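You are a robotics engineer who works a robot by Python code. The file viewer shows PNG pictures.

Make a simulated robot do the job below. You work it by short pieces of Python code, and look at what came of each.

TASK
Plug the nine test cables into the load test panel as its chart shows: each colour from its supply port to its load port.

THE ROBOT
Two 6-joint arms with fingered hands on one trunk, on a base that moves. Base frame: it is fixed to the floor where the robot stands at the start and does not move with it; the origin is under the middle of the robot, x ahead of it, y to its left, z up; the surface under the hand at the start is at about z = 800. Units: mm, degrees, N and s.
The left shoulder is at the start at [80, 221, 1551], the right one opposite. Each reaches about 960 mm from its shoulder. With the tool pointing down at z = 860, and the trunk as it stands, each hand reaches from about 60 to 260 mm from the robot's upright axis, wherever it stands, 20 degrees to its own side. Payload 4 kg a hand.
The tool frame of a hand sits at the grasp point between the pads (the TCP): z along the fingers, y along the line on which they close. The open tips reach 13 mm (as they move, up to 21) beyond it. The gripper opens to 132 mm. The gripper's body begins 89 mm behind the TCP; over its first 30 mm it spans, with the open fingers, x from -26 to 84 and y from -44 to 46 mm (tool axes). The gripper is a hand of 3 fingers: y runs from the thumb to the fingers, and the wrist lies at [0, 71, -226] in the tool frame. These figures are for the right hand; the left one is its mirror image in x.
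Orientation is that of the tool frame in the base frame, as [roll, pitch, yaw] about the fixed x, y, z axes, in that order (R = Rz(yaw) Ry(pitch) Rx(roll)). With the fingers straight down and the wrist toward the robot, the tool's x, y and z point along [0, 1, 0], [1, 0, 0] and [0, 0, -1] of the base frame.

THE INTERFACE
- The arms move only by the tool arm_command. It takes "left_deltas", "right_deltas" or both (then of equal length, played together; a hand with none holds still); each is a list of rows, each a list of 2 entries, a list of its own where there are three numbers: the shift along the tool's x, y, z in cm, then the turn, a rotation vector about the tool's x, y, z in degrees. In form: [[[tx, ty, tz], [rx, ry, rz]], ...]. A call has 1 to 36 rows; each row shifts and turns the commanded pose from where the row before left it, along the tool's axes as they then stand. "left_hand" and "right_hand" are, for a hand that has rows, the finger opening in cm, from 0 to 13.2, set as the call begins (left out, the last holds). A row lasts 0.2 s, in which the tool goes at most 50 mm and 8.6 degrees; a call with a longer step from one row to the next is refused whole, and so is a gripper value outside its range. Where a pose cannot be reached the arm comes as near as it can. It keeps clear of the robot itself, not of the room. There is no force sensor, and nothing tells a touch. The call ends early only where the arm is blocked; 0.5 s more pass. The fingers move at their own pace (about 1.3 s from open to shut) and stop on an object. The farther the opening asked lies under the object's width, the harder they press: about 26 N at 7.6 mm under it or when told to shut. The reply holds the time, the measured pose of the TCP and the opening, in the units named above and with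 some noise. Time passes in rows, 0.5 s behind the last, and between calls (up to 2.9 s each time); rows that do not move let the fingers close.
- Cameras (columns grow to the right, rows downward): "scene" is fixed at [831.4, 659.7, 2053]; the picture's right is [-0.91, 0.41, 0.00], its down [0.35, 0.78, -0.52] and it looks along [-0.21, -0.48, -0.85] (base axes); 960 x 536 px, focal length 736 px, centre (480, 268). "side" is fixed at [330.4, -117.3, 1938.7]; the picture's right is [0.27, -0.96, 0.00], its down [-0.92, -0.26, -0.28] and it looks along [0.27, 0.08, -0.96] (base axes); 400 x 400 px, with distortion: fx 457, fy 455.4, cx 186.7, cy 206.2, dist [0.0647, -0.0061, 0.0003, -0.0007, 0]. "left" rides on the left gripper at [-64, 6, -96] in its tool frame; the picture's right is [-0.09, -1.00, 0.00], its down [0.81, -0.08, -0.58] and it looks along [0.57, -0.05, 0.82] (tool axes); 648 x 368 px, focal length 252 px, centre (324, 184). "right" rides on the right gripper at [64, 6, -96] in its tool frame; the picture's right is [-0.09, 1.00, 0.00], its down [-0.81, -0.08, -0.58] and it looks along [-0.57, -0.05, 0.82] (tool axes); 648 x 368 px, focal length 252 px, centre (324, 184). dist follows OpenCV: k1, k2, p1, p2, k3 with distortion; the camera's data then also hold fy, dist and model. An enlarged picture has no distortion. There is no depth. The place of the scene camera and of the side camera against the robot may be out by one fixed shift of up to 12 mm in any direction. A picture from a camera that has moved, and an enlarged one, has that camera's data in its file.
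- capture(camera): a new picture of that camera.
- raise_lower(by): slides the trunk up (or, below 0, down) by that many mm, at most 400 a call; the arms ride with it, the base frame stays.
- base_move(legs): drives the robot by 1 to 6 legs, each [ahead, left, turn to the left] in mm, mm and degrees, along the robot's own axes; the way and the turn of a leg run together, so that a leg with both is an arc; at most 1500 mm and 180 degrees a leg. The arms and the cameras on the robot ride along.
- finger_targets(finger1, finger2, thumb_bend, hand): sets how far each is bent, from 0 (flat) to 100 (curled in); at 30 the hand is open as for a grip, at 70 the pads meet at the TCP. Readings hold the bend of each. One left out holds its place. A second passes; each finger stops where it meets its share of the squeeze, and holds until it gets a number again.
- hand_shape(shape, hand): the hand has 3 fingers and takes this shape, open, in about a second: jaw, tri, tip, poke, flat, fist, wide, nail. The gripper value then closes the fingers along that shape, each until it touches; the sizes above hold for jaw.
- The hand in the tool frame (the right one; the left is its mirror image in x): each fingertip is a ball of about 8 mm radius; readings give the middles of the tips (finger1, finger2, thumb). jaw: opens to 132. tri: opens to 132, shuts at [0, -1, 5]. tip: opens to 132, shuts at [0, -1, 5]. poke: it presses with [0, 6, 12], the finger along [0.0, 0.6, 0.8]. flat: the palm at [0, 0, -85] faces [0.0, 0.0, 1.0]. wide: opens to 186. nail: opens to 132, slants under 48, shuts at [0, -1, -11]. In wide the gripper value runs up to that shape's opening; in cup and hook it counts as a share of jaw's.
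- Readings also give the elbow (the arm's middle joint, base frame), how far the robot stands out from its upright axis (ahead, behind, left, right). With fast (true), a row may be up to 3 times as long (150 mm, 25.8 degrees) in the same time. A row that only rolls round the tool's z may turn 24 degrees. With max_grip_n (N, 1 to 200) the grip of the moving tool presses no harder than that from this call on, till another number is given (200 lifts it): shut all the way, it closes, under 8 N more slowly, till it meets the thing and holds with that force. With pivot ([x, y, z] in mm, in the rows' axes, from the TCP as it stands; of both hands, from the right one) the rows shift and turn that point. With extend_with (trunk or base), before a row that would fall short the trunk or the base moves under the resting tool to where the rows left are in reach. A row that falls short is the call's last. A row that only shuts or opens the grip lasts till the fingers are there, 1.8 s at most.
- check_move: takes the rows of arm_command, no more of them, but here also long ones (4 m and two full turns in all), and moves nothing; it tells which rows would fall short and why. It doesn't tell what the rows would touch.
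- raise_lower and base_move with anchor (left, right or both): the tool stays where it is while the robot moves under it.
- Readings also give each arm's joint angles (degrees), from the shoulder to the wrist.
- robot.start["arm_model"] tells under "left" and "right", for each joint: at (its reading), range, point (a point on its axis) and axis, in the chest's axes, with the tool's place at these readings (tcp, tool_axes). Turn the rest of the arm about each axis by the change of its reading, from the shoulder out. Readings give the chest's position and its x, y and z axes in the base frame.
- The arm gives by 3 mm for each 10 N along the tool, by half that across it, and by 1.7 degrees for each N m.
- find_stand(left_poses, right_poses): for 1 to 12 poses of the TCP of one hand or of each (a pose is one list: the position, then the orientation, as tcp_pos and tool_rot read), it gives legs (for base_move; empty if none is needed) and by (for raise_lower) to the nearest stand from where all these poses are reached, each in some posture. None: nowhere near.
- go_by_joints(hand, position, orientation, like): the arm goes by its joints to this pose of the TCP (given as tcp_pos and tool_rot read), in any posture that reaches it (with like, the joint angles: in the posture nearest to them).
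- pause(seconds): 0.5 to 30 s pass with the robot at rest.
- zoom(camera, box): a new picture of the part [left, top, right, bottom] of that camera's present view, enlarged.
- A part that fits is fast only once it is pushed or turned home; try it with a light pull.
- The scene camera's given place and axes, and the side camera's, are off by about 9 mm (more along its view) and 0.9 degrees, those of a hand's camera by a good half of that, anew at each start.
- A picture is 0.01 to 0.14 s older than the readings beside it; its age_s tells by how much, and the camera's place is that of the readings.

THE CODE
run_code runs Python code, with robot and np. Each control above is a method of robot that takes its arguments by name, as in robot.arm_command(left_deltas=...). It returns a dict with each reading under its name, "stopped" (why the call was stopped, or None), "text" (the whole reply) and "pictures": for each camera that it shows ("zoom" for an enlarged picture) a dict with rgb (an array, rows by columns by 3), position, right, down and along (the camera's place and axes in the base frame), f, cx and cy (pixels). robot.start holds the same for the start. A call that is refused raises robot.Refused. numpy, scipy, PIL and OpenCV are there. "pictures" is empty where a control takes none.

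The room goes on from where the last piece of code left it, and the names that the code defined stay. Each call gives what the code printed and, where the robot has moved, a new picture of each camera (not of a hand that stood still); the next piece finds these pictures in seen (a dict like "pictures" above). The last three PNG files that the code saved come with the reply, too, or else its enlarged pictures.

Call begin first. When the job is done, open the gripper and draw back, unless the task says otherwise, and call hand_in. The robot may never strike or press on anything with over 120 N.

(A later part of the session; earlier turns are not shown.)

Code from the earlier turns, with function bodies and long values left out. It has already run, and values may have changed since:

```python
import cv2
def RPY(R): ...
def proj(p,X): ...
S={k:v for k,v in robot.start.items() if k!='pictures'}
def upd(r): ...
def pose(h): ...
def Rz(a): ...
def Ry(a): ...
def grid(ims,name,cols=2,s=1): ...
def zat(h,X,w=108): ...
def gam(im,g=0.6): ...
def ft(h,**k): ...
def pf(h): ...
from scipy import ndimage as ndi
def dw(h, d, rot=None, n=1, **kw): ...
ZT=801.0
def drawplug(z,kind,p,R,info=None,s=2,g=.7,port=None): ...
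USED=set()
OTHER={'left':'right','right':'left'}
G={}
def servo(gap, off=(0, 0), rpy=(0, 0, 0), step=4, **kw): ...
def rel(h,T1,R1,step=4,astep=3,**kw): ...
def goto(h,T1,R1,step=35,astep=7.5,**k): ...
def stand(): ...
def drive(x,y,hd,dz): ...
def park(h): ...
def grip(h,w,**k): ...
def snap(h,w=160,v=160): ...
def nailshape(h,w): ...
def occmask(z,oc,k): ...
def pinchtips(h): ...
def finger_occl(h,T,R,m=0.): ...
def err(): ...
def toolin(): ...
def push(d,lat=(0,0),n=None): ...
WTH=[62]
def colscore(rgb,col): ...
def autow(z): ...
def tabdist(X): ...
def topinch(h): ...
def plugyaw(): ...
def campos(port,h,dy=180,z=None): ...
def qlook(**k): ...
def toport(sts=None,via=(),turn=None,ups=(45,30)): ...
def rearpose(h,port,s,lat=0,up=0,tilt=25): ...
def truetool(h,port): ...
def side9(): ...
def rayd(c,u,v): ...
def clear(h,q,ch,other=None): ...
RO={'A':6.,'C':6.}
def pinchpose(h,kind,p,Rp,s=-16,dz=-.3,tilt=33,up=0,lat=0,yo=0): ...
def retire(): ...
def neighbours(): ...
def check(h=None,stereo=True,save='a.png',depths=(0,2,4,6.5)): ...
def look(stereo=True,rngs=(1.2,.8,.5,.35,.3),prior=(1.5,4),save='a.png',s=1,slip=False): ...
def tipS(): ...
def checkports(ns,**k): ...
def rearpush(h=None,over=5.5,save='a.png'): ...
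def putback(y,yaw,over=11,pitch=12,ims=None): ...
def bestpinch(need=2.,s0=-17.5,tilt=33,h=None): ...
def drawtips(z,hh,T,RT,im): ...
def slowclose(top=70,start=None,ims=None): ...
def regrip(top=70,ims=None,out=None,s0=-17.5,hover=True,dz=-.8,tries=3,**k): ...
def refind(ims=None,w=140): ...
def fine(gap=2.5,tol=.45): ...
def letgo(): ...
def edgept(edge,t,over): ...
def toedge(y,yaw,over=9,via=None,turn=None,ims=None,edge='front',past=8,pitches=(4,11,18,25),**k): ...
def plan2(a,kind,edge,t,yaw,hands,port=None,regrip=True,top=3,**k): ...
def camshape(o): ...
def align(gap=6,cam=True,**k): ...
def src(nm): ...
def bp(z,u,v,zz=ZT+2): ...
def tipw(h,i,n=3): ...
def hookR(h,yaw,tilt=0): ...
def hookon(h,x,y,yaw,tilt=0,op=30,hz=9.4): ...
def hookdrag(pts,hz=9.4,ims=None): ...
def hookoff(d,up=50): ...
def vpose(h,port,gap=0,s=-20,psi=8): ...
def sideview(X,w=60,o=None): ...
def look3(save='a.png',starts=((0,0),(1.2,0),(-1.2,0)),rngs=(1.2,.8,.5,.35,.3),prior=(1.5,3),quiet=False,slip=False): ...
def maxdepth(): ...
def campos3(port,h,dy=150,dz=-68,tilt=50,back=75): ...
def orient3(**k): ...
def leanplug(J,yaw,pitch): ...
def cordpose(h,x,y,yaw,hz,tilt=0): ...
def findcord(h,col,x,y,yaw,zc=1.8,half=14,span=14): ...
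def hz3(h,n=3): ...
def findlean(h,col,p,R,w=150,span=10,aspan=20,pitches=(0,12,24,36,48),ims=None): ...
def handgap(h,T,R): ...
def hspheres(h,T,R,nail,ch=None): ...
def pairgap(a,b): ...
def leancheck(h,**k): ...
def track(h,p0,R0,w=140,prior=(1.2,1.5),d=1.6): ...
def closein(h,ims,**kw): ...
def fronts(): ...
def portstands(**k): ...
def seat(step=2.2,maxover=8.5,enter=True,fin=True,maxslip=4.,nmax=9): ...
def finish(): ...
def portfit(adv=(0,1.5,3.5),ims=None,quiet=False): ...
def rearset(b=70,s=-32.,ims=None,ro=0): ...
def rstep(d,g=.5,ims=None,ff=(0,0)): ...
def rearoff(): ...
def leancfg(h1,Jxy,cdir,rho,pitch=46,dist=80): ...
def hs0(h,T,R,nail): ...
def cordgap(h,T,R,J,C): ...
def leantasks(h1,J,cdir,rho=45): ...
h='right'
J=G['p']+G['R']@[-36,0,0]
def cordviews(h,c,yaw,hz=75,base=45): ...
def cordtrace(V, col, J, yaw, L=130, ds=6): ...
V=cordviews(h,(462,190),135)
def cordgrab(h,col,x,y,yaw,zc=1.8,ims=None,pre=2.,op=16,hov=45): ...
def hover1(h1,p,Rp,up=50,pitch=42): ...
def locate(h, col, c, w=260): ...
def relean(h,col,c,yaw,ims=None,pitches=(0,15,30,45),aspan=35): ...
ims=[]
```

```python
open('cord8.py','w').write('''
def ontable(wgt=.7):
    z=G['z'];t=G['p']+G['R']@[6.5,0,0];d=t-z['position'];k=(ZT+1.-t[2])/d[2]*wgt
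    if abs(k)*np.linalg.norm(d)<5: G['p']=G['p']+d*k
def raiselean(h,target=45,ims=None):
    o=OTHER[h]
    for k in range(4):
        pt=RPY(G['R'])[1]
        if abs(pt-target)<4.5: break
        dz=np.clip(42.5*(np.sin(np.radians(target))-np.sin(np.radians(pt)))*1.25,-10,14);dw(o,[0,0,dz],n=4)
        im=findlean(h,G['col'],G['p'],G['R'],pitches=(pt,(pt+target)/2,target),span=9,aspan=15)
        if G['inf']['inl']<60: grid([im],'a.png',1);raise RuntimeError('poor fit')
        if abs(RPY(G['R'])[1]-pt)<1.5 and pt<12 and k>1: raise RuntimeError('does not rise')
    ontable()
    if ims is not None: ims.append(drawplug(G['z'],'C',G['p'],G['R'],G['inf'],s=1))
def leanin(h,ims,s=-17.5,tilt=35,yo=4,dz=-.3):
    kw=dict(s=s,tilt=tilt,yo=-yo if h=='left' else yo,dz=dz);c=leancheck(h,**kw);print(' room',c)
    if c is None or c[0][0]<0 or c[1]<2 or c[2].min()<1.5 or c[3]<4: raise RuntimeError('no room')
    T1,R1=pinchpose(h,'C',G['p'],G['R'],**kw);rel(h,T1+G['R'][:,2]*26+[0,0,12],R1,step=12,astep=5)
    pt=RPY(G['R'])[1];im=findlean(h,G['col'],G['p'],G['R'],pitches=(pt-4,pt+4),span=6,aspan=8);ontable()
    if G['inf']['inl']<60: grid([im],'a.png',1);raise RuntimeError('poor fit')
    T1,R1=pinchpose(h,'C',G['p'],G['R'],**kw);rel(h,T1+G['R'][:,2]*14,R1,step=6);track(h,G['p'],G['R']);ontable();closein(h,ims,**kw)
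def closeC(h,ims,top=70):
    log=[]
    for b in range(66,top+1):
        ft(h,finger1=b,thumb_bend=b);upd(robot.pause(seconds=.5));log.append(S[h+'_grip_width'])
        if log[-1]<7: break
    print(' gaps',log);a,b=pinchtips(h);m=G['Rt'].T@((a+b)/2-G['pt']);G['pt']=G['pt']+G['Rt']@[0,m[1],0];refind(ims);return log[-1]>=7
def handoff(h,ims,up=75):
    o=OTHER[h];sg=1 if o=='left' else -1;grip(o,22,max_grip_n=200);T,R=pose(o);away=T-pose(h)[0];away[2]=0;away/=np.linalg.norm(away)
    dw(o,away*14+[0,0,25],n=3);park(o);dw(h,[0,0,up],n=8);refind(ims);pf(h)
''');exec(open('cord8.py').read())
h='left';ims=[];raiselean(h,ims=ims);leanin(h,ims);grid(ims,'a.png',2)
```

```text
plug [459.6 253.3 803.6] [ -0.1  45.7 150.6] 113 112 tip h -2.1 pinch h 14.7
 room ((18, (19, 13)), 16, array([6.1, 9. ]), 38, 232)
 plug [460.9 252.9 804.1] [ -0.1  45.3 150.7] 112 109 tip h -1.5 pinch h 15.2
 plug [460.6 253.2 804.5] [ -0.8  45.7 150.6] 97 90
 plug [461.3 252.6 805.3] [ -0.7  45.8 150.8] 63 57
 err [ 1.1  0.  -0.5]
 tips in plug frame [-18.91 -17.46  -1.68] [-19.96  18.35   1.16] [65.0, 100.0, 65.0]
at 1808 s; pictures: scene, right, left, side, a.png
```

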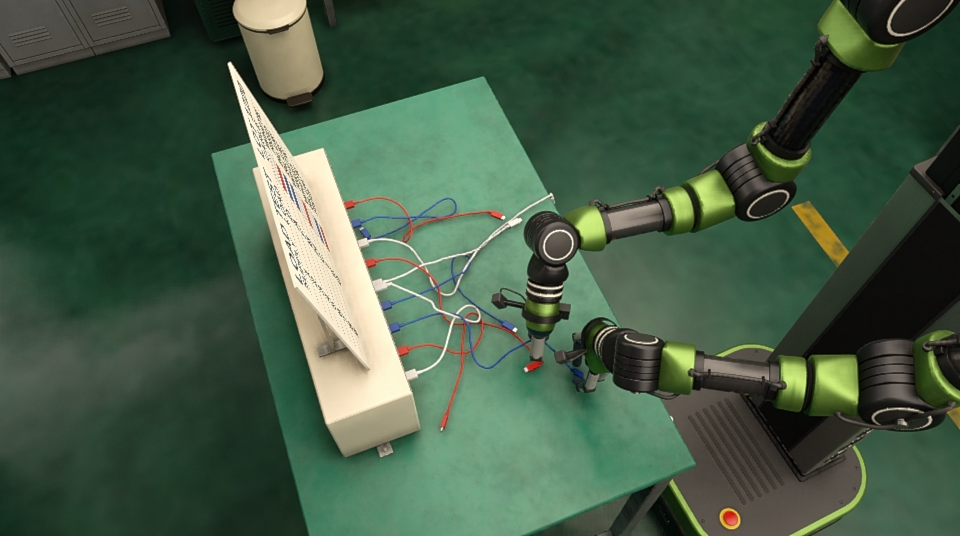

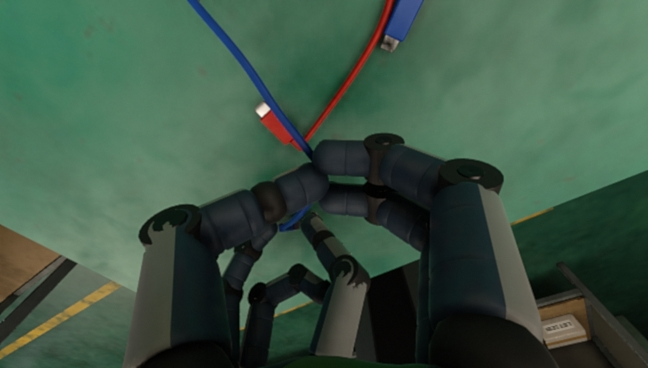

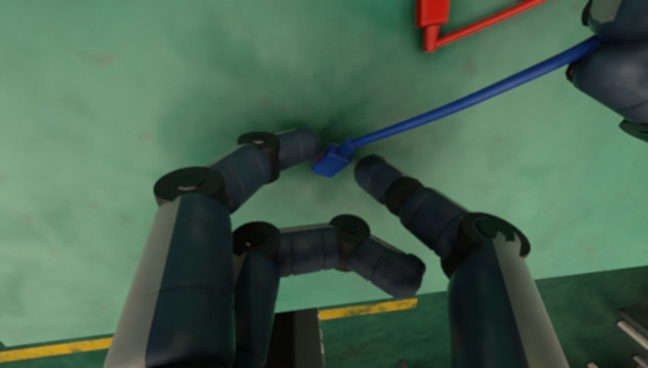

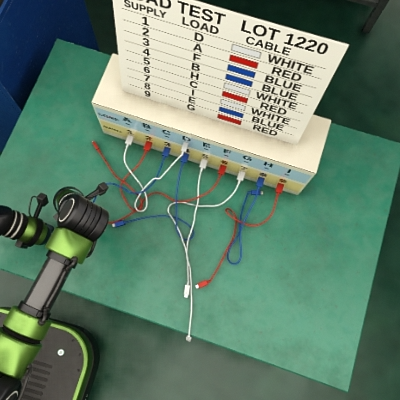

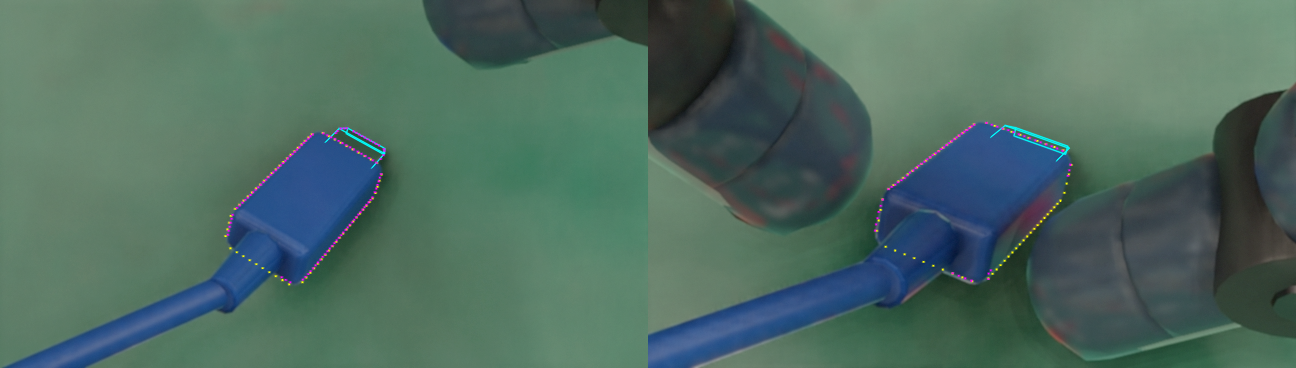

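```python
ims=[]
if closeC(h,ims): handoff(h,ims)
grid(ims,'a.png',2);G['port']='F';fronts();print(portstands(top=4))
```

```text
gaps [17.4, 14.5, 11.4, 9.8, 9.1]
 fit 61 56 turn in hand [17.2 -7.3 -2.5] hand tilt 28 tips [[-19.1, -12.7, 0.6], [-19.5, 11.6, -0.8]]
 fit 59 51 turn in hand [1.5 1.1 1.3] hand tilt 29 tips [[-20.1, -12.4, 0.5], [-19.9, 11.8, -1.6]]
[67.0, 100.0, 69.0] [[-11.6, 11.7, 6.6], [11.3, -21.1, -44.1], [-0.2, -9.5, 3.2]] 9.2 fingers
 front reach of hand parts (in, left, up): [(0, np.float64(-9.3), -19, 5), (1, np.float64(-10.4), -27, 24), (2, np.float64(-20.2), -31, 57), (5, np.float64(-9.2), 1, 55), (6, np.float64(-15.7), 20, 38), (7, np.float64(-28.6), 40, 37), (8, np.float64(-21.0), 2, 80), (9, np.float64(-29.4), 7, 101), (10, np.float64(-14.8), 24, -8), (14, np.float64(-56.1), 50, 67), (15, np.float64(-53.3), 47, 97)]
[((0, -100, 0, -120), 16), ((0, -150, 0, -60), 18), ((0, -150, 0, -120), 18), ((0, -200, 0, -60), 22)]
at 1829 s; pictures: scene, right, left, side, a.png
```

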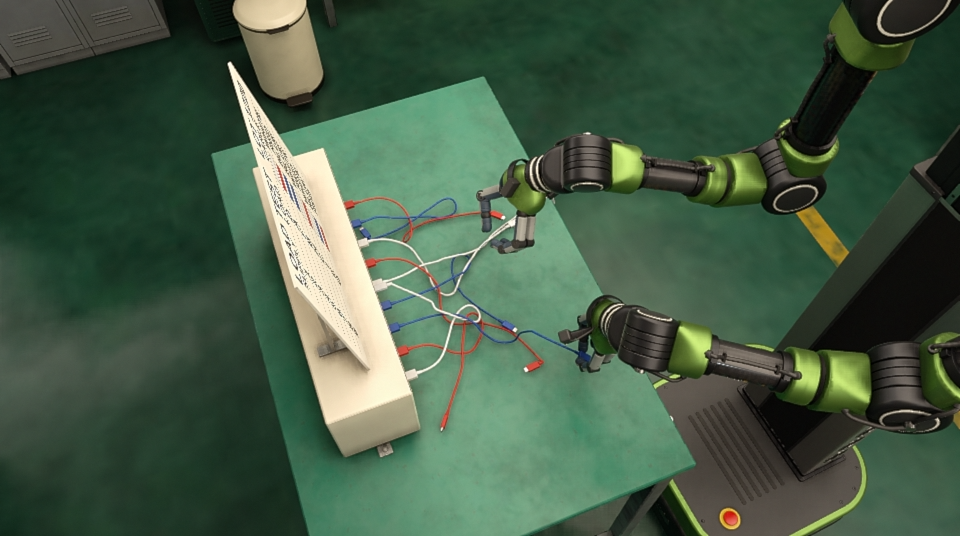

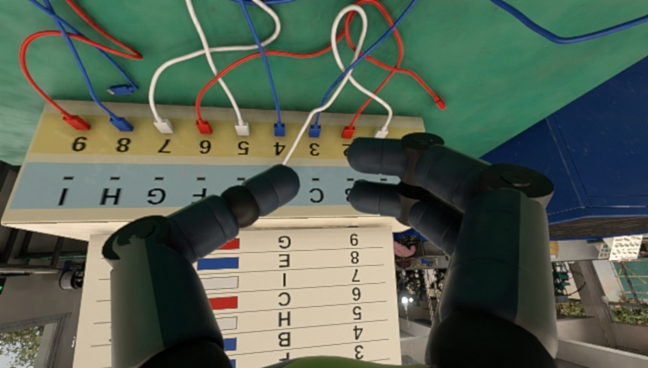

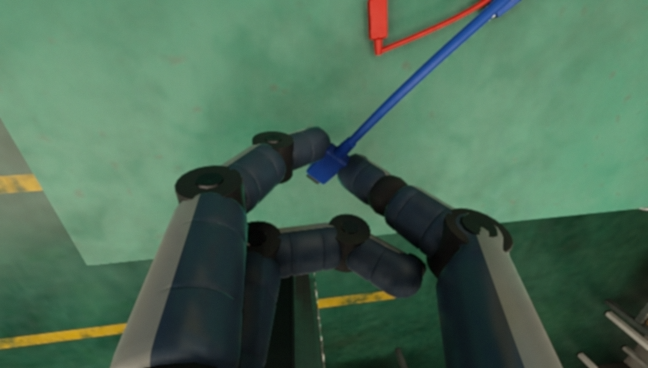

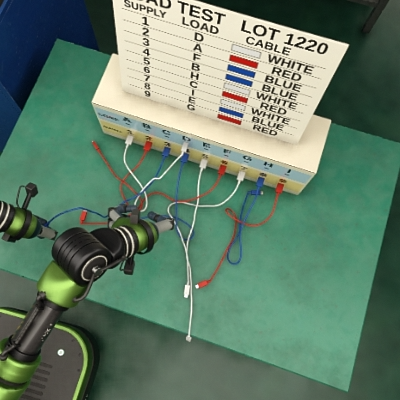

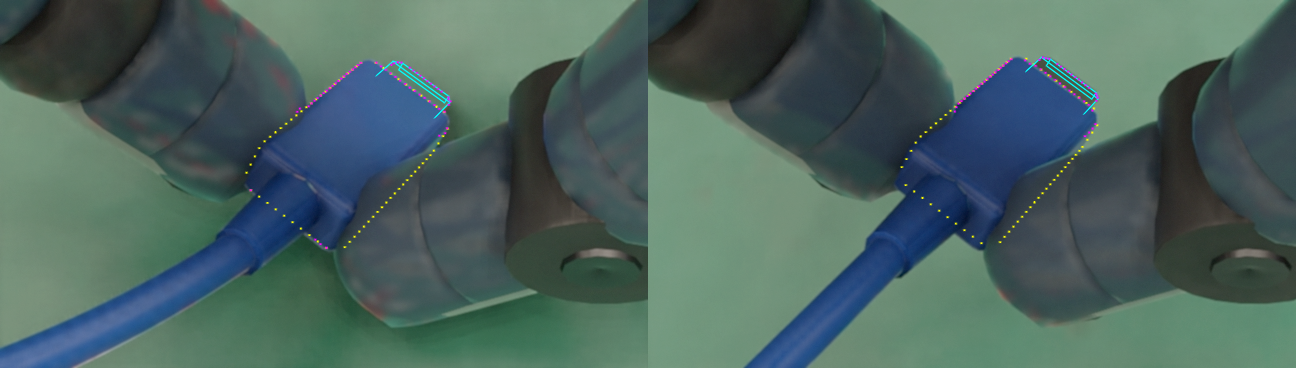

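```python
dw(h,[0,0,15],n=2)
drive(0,130,0,stand()[3])
toport()
align()
```

```text
stand [ -1.5 127.8   0.3 -71.8]
 to stand (0, -100, 0, -100)
 stand [ -1.5 127.9   0.3 -97.4]
 stand [  -0.4 -102.2    0.4  -97.6]
 fit 60 57 0.038 shift in hand [0.82 0.14 0.14] [-1.21 -5.52 -0.58] hand tilt 23
 tips in plug frame [-20.68 -12.82   2.06] [-20.88  11.44   0.56] [67.0, 100.0, 69.0]
[67.0, 100.0, 69.0] [[-11.6, 11.7, 6.6], [11.3, -21.1, -44.1], [-0.2, -9.5, 3.2]] 9.0 fingers
 fit 121 88 0.052 shift in hand [-2.39 -0.51  2.05] [0.15 1.71 0.71] 
 tip rel. port (in,left,up) [-43.56  -0.43   6.3 ] rpy [-1.06 -3.71  0.29]
 fit 101 80 0.038 shift in hand [-0.08 -0.05 -0.13] [-0.37 -1.55 -0.66] 
 tip rel. port (in,left,up) [-11.64  -1.11   0.61] rpy [-0.45 -1.62 -0.8 ]
 fit 114 89 0.049 shift in hand [-0.19 -0.05  0.25] [0.73 0.77 0.41] 
 tip rel. port (in,left,up) [-6.66 -0.19 -1.06] rpy [0.87 0.77 0.21]
at 1851 s; pictures: scene, right, left, side, a.png
```

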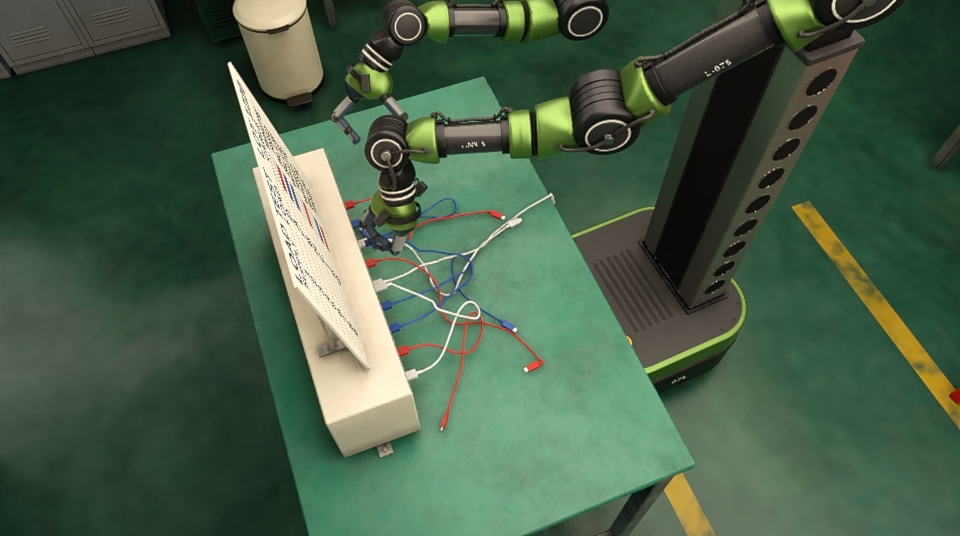

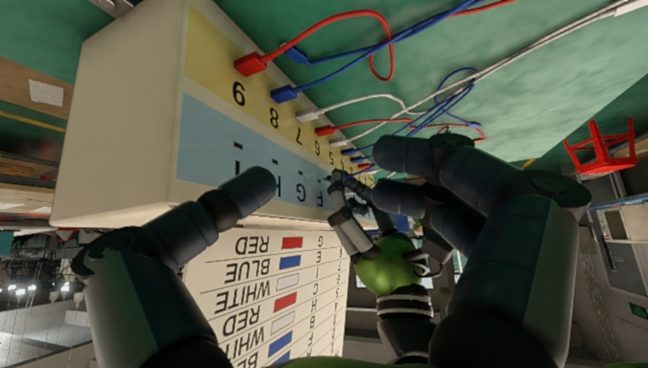

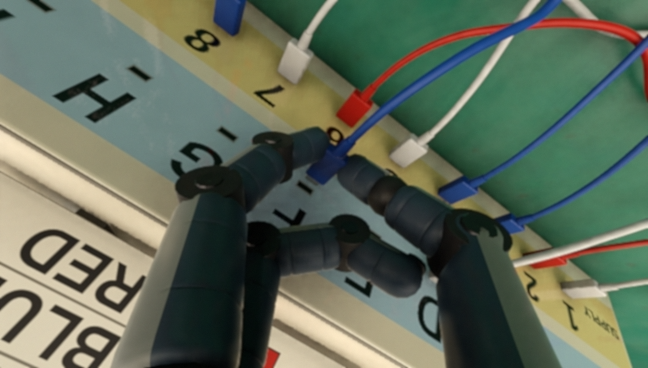

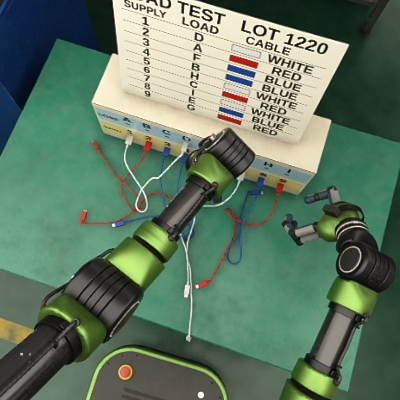

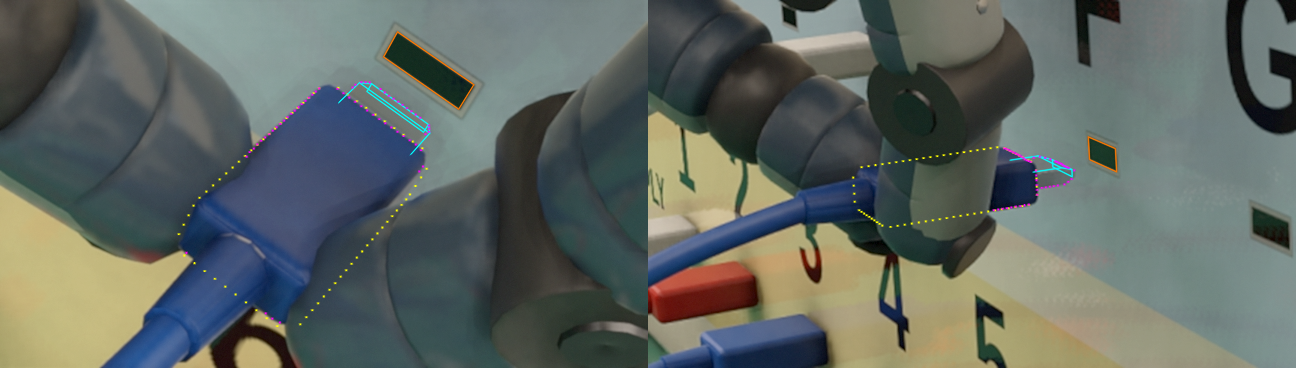

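```python
open('ins18.py','w').write('''
def enterC(want=2.45,maxover=2.6):
    if not fine(tol=.4): print('not lined up');return False
    servo(-1.1,step=3);qlook(slip=True);e,a=err();print(' mouth',e,a)
    if e[0]<-.6 or np.abs(e[1:]).max()>.9 or np.abs(a).max()>4: print('check the mouth');return False
    G['t0']=toolin();G['cum']=0;G['lat']=np.zeros(2);G['over']=0;s0=tipS()[:,0].mean()
    for k in range(6):
        d=2. if k==0 else 1.2;lat=np.array([np.clip(a[2]*.15,-.7,.7),np.clip(-a[1]*.15,-.6,.6)])*(k>0)
        push(d,lat);G['cum']+=d;G['lat']=G['lat']+lat;n=qlook(rngs=(1.6,1.2,.8,.5,.35,.3),slip=True);e,a=err();G['over']=G['cum']-(toolin()-G['t0'])[0];t=tipS().mean(0)
        print(' cum %.1f over %.1f'%(G['cum'],G['over']),'tip',e,'rpy',np.round(a,1),'inl',n,'pinch',np.round(t,1),S[G['h']+'_grip_width'])
        if e[0]>want or G['cum']-(e[0]-.6)>5.2 or t[0]-s0>2 or np.abs(a).max()>6: break
    return e[0]>2.0 and np.abs(a).max()<7
def loosen():
    h=G['h'];push(-max(0,G['over'])*.7-.3,-G['lat']*.5,n=2);ft(h,finger1=66,thumb_bend=67);ft(h,finger1=65,thumb_bend=65);portfit(adv=(0,));push(-4,n=2);portfit(adv=(0,))
def rearhome(ims=None,nmax=16):
    e,a=err();done=0;rstep(.5,g=.55);G['lat']*=0
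    for k in range(nmax):
        t=tipS().mean(0);loaded=t[0]>-30.3 or G['over']>2
        e,a=rstep(.9 if loaded else 1.6,g=.17 if loaded else .4,ff=np.array([0,.2*loaded]))
        if e[0]>6.3:
            done+=1
            if done>=3 or (done==2 and G['over']>5): break
        if np.abs(a[1:]).max()>9 or G['over']>8.5 or abs(tipS()[:,2].mean())>2.3 or G['inf']['inl']<35 or tipS()[:,0].mean()>-25.5: break
    if ims is not None: ims+=[drawplug(z,'C',G['p'],G['R'],G['inf'],s=1) for z in G['zs']]
    return done>=2
def rearoff():
    h=G['h'];push(-G['over']-.5,-G['lat']*.7,n=3);ft(h,finger1=65,thumb_bend=66);push(-3,(0,16),n=3);push(-2,(0,12),n=2);USED.add(G['port']);return check(depths=(0,1.5,3),save=None)
''');exec(open('ins18.py').read())
print(enterC())
```

```text
fine [-1.39  0.84  0.31] [-0.32 -1.64 -0.32]
 fine [-2.13 -0.64  1.3 ] [-0.82 -0.92 -0.15]
 fine [-3.02  0.16 -0.3 ] [-0.19  0.03  0.44]
 mouth [-0.05 -0.11 -0.05] [ 0.25  0.44 -0.41]
 cum 2.0 over 0.6 tip [ 0.83  0.01 -0.11] rpy [ 0.3 -0.3 -0.5] inl 68 pinch [-17.8  -0.   -1.3] 8.7
 cum 3.2 over 1.1 tip [ 1.07 -0.11 -0.08] rpy [-0.5  0.4 -0.6] inl 64 pinch [-17.3  -0.1  -1.4] 8.7
 cum 4.4 over 1.5 tip [ 1.65 -0.03 -0.13] rpy [-0.8  0.2 -1. ] inl 60 pinch [-17.4  -0.1  -1.4] 8.7
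 cum 5.6 over 1.9 tip [ 2.25 -0.13 -0.23] rpy [-1.5 -2.2 -0.9] inl 54 pinch [-17.3  -0.4  -1.3] 8.7
 cum 6.8 over 2.5 tip [ 2.5  -0.11 -0.16] rpy [-1.6 -1.9 -2. ] inl 56 pinch [-17.   -0.4  -1.3] 8.7
True
at 1860 s; pictures: scene, left, side, a.png
```

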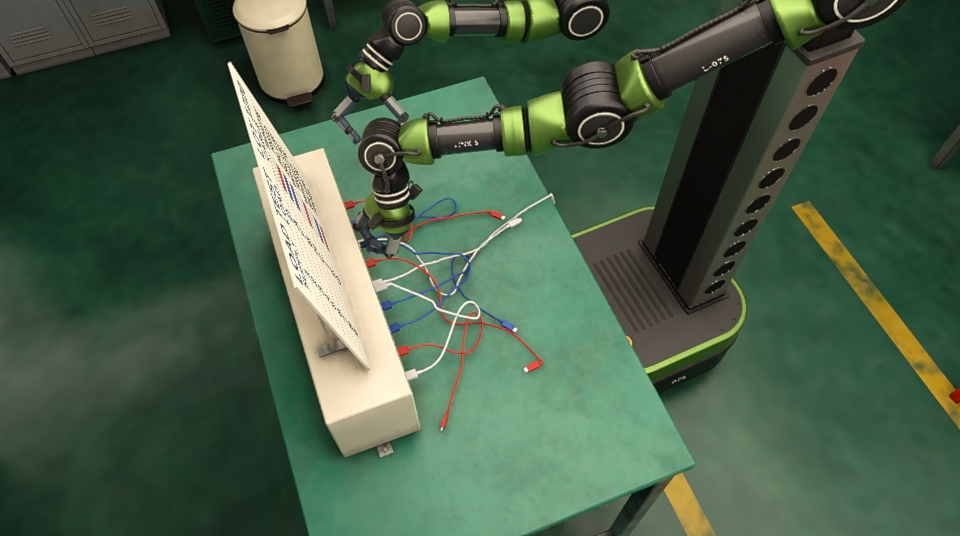

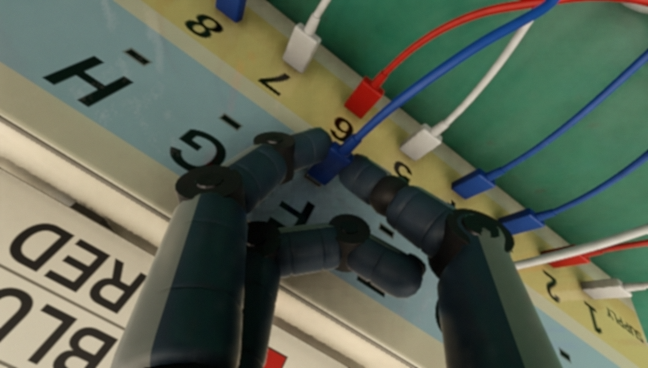

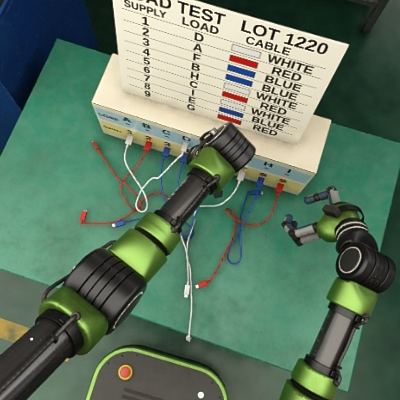

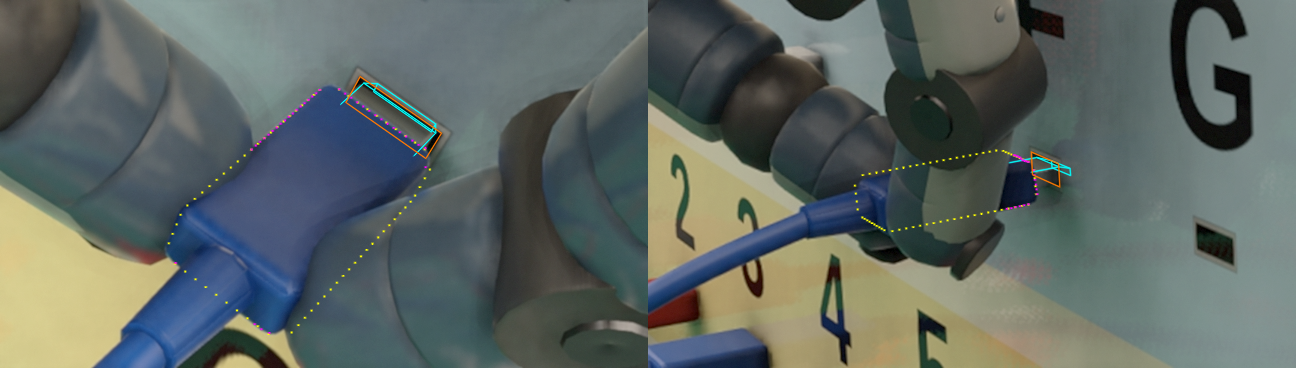

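```python
for k in range(2):
    e,a=err();lat=np.array([np.clip(a[2]*.15,-.7,.7),np.clip(-a[1]*.15,-.6,.6)])
    push(1.,lat);G['cum']+=1;G['lat']=G['lat']+lat;n=qlook(rngs=(1.6,1.2,.8,.5,.35,.3),slip=True,save=None);e,a=err();G['over']=G['cum']-(toolin()-G['t0'])[0];t=tipS().mean(0)
    print(' cum %.1f over %.1f'%(G['cum'],G['over']),'tip',e,'rpy',np.round(a,1),'inl',n,'pinch',np.round(t,1),S[h+'_grip_width'])
    if t[0]>-16 or S[h+'_grip_width']<7.5: break
ims=[];loosen()
e,a=err()
if e[0]>1.8 and np.abs(a[1:]).max()<10: rearset(ims=ims)
else: portfit(ims=ims)
grid(ims,'a.png',2)
```

```text
cum 7.8 over 2.9 tip [ 2.83 -0.18 -0.16] rpy [-2.1 -1.1 -1.8] inl 51 pinch [-16.7  -0.7  -1.2] 8.7
 cum 8.8 over 3.5 tip [ 2.94 -0.17 -0.13] rpy [-1.7 -1.7 -1.7] inl 54 pinch [-16.4  -0.2  -1.4] 8.6
 inl 60 tip [ 3.4  -0.04 -0.4 ] rpy [-1.  -2.   0.5] tips [[-12.5, -16.0, 3.3], [-15.8, 18.8, -3.8]]
 inl 63 tip [ 3.22 -0.1  -0.19] rpy [-0.8 -2.5  0.5] tips [[-16.4, -16.0, 3.8], [-19.8, 18.9, -3.4]]
 inl 91 tip [ 3.31 -0.07  0.03] rpy [-1.6 -3.2  0.7] tips [[-30.2, -13.3, 0.8], [-33.9, 13.0, 0.2]]
 inl 103 tip [ 3.27 -0.17  0.08] rpy [-1.7 -3.5 -0.3] tips [[-32.3, -11.0, -0.2], [-31.8, 11.5, 0.8]]
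[70.0, 100.0, 69.0] [[-12.3, 8.0, 4.8], [12.2, -22.1, -44.2], [0.9, -10.2, 4.6]] 6.5 fingers
at 1870 s; pictures: scene, left, side, a.png
```

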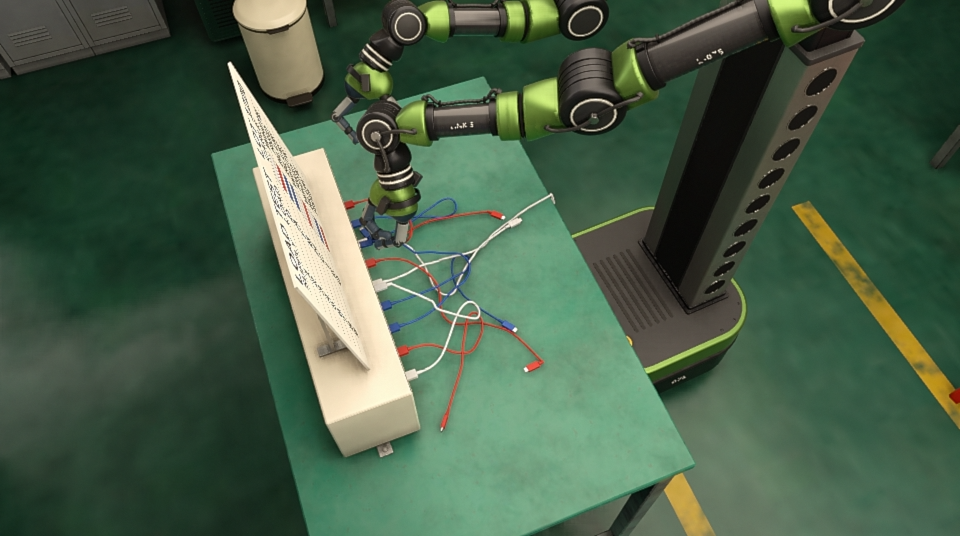

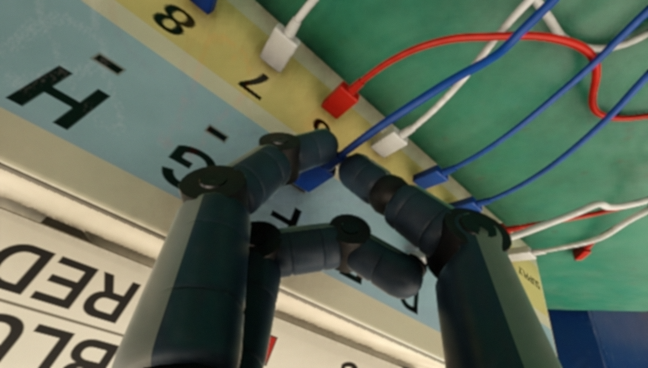

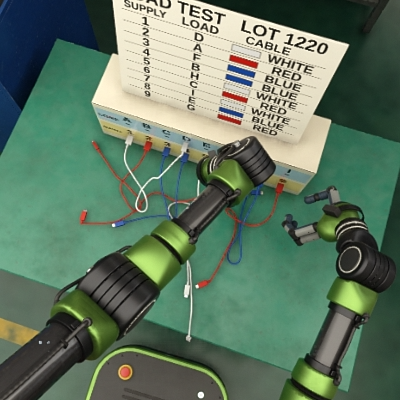

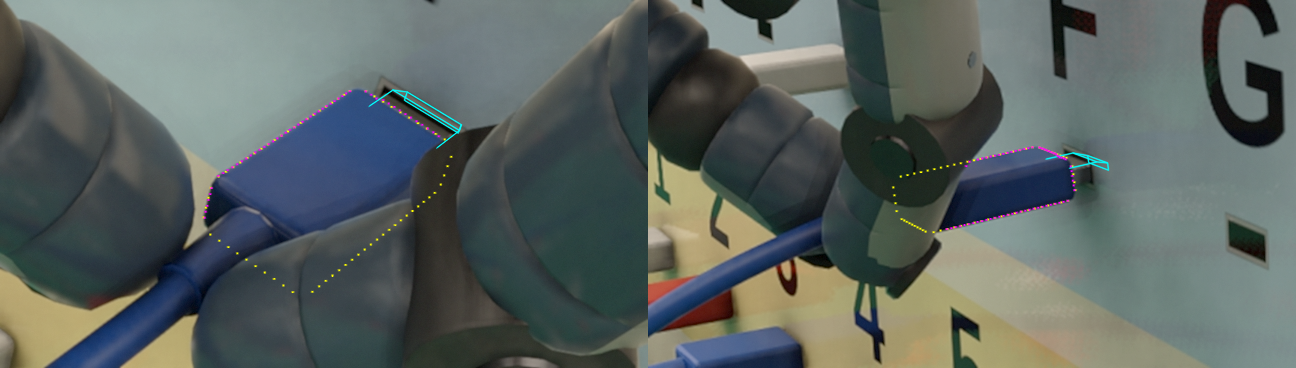

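```python
ims=[];G['over']=0
ok=rearhome(ims);print(ok)
if ok: ims+=rearoff()
grid(ims,'a.png',2)
```

```text
d 0.5 lat [0.  1.9] inl 111 tip [ 3.14 -0.1   0.07] rpy [-1.7 -3.4 -1.3] tips [[-31.8, -11.5, 1.3], [-31.7, 10.9, 2.3]]
     over 0.4 gap 6.3
d 1.6 lat [-0.5  1.4] inl 102 tip [ 3.14 -0.19  0.13] rpy [-1.8 -3.6 -1.3] tips [[-30.3, -11.8, 2.3], [-30.2, 10.7, 3.4]]
     over 0.6 gap 6.2
False
at 1872 s; pictures: scene, side, a.png
```

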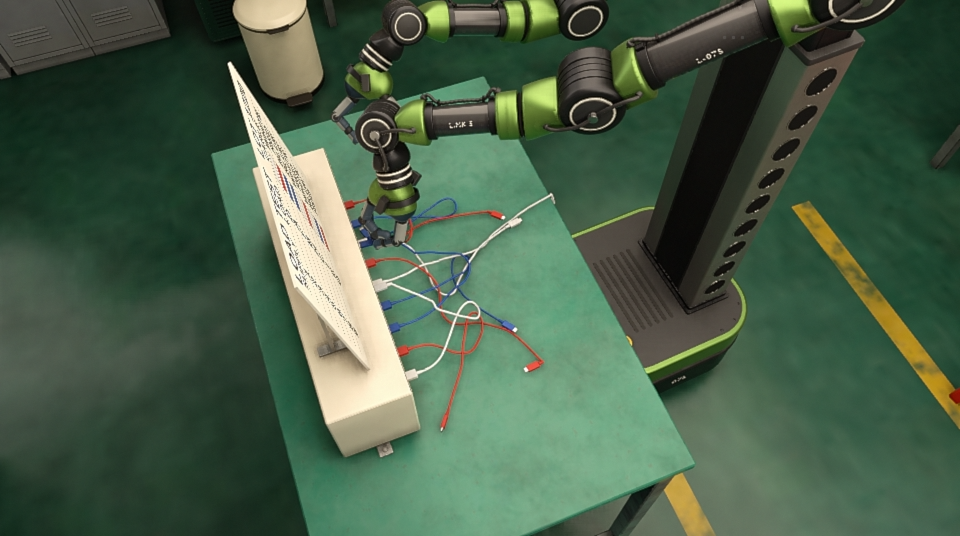

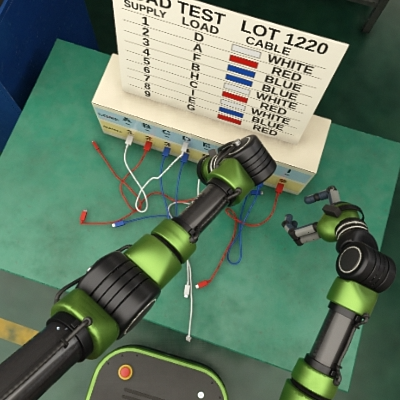

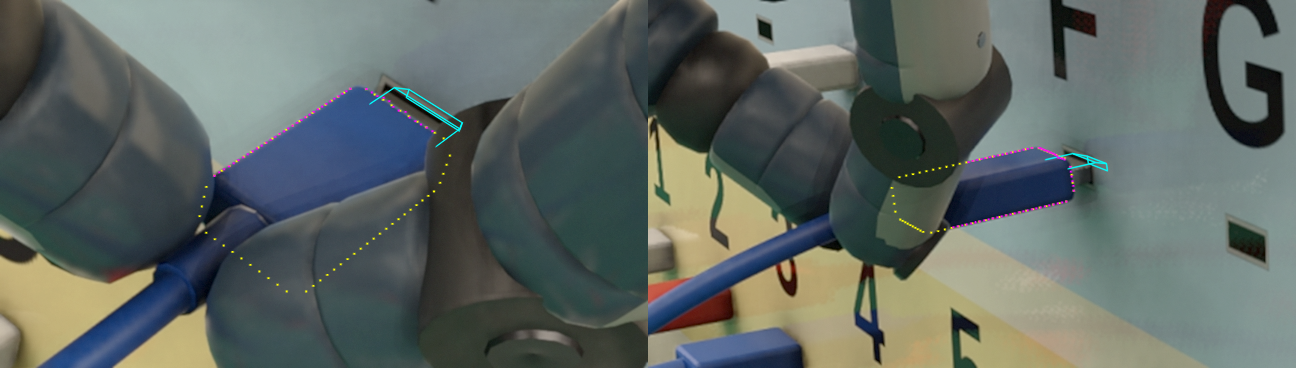

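```python
def recentre(s=-31.5,z=-.5):
    for k in range(3):
        t=tipS().mean(0)
        if abs(t[1])<.8 and abs(t[2]-z)<.5 and abs(t[0]-s)<1.: break
        push(s-t[0],(-t[1]*(abs(t[1])>.8),z-t[2]),n=2);portfit(adv=(0,))
recentre()
ft(h,finger1=71,thumb_bend=71);portfit(adv=(0,));pf(h)
G['t0']=toolin();G['cum']=0;G['lat']=np.zeros(2);G['over']=0;ims=[]
ok=rearhome(ims);print(ok)
if ok: ims+=rearoff()
grid(ims,'a.png',2)
```

```text
inl 106 tip [ 3.03 -0.27  0.11] rpy [-1.  -6.6 -0.1] tips [[-31.4, -11.5, 1.4], [-30.8, 11.0, 2.2]]
 inl 113 tip [ 2.97 -0.16  0.02] rpy [-0.6 -8.7 -0.9] tips [[-32.1, -11.2, 0.5], [-31.8, 11.3, 1.1]]
 inl 106 tip [ 3.14  0.18 -0.04] rpy [ -0.7 -11.9  -1.2] tips [[-32.3, -11.9, 1.6], [-32.0, 10.6, 2.2]]
 inl 113 tip [ 2.52 -0.36  0.11] rpy [ -0.8 -13.7  -0.9] tips [[-33.0, -9.0, 3.1], [-30.7, 8.6, 1.9]]
[71.0, 100.0, 70.0] [[-11.6, 5.6, 4.2], [12.1, -20.6, -43.9], [0.0, -7.7, 6.1]] 2.2 fingers
d 0.5 lat [-0.5  2. ] inl 112 tip [ 2.34 -0.52  0.12] rpy [ -0.1 -13.5  -1.9] tips [[-33.5, -8.0, 4.4], [-29.8, 7.9, 3.2]]
     over -0.1 gap 1.4
d 1.6 lat [-0.8  2. ] inl 112 tip [ 2.41 -0.51  0.08] rpy [  0.3 -12.   -2.2] tips [[-33.5, -7.6, 6.3], [-30.0, 8.6, 2.8]]
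     over 0.8 gap 1.4
False
at 1879 s; pictures: scene, left, side, a.png
```

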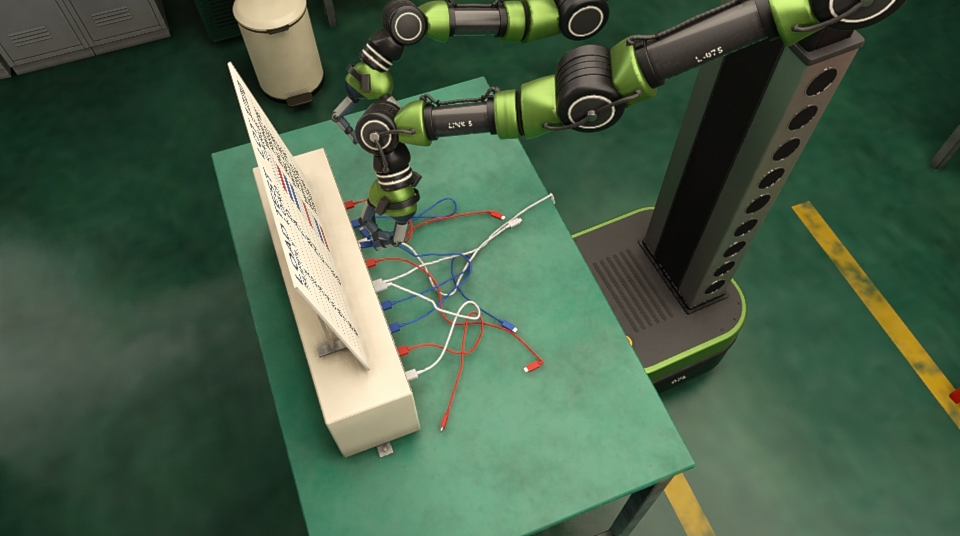

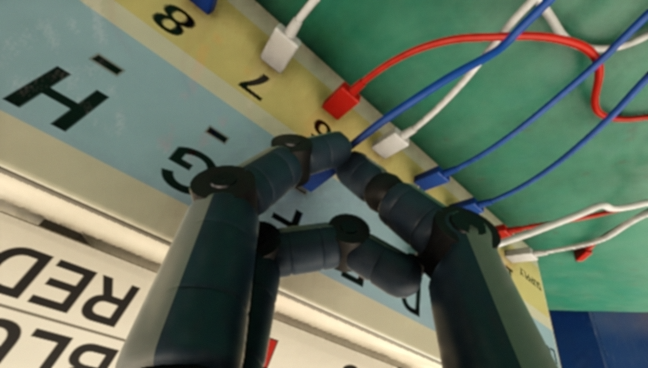

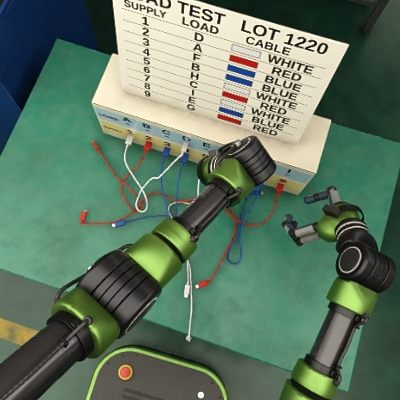

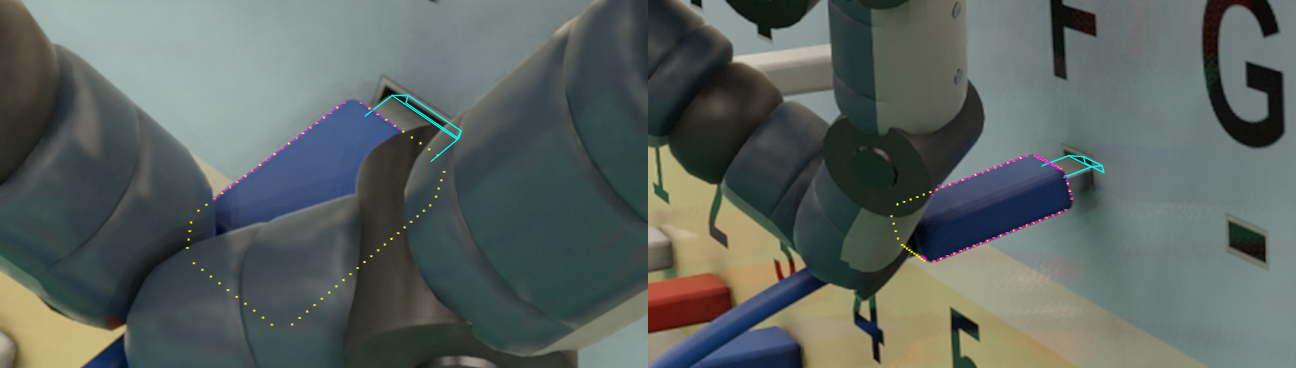

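```python
ft(h,finger1=68,thumb_bend=68);ft(h,finger1=65,thumb_bend=65);ims=[];portfit(adv=(0,),ims=ims)
def repinch(s=-18,dz=-.7,ims=None,ro=0,yo=0,tilt=28):
    h=G['h']
    for k in range(3):
        RO['C']=ro;T,R=pinchpose(h,'C',G['p'],G['R'],s=s,dz=dz,tilt=tilt,yo=yo);RO['C']=6.
        e=G['R'].T@(T-G['T'])
        if k and abs(e[2])<.5 and abs(e[1])<.8 and abs(e[0])<1.2: break
        rel(h,T,R,step=3,astep=2.5);portfit(adv=(0,))
    log=[]
    for b in range(66,71):
        ft(h,finger1=b,thumb_bend=b);upd(robot.pause(seconds=.5));log.append(S[h+'_grip_width'])
        if log[-1]<7: break
    print(' gaps',log);portfit(adv=(0,),ims=ims)
grid(ims,'a.png',2)
```

```text
inl 86 tip [ 2.27 -0.46 -0.17] rpy [  1.5 -10.8  -2. ] tips [[-22.8, -19.7, 4.2], [-32.0, 13.4, 2.5]]
at 1881 s; pictures: scene, left, side, a.png
```

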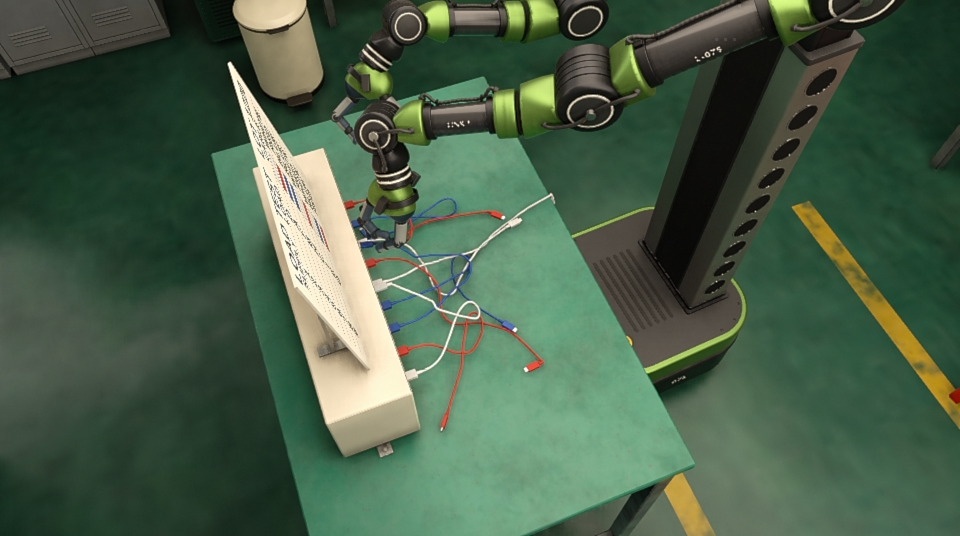

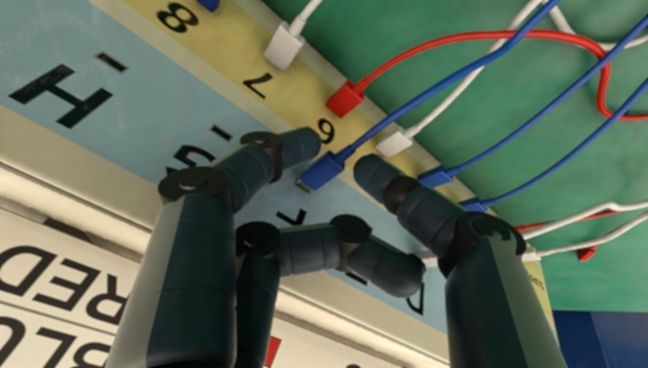

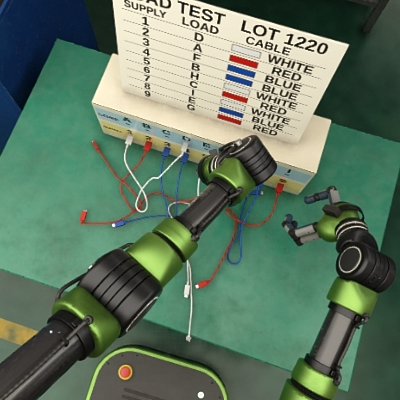

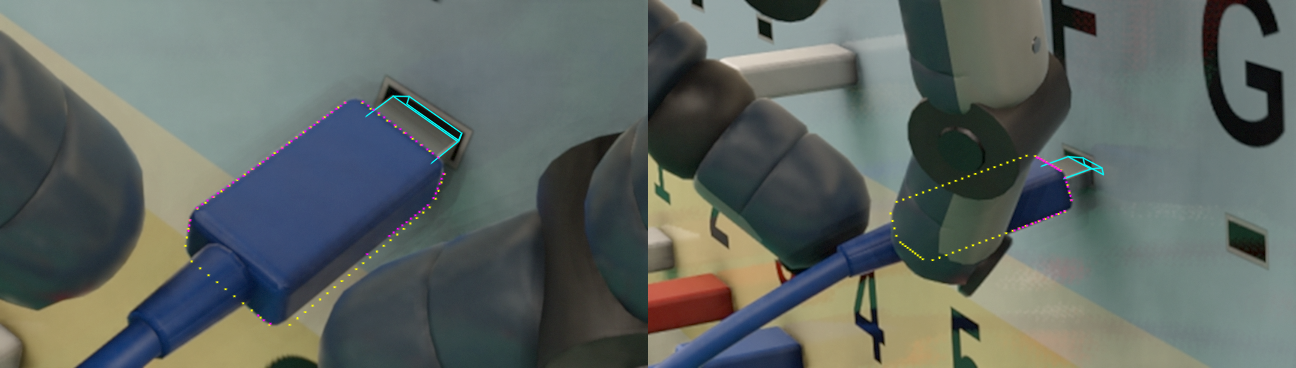

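```python
ims=[];push(0,(2.5,-1),n=2);portfit(adv=(0,));repinch(ims=ims)
e,a=err()
if S[h+'_grip_width']>7.5:
    servo(-e[0]-.6,rpy=(a[0]*.5,0,0),step=1.5);portfit(adv=(0,1),ims=ims)
grid(ims,'a.png',2)
```

```text
inl 97 tip [ 2.37 -0.36 -0.14] rpy [  2.7 -11.2  -2.4] tips [[-23.6, -16.4, 4.0], [-33.0, 16.6, 1.7]]
 inl 69 tip [ 2.46 -0.26 -0.07] rpy [  1.3 -12.1  -2.5] tips [[-16.3, -18.1, -1.3], [-19.9, 16.1, -1.2]]
 inl 69 tip [ 2.41 -0.34 -0.03] rpy [  1.3 -12.1  -2.6] tips [[-15.6, -16.4, -1.5], [-19.4, 17.8, -1.9]]
 gaps [18.5, 15.3, 11.0, 10.8, 8.8]
 inl 50 tip [ 1.94 -0.33 -0.01] rpy [ 6.7 -8.8 -2.7] tips [[-17.2, -12.4, -3.4], [-17.0, 10.7, -1.5]]
 inl 47 tip [ 1.92 -0.38 -0.03] rpy [ 4.6 -0.7 -0.6] tips [[-16.8, -12.4, -3.0], [-16.7, 10.8, -1.7]]
at 1894 s; pictures: scene, left, side, a.png
```

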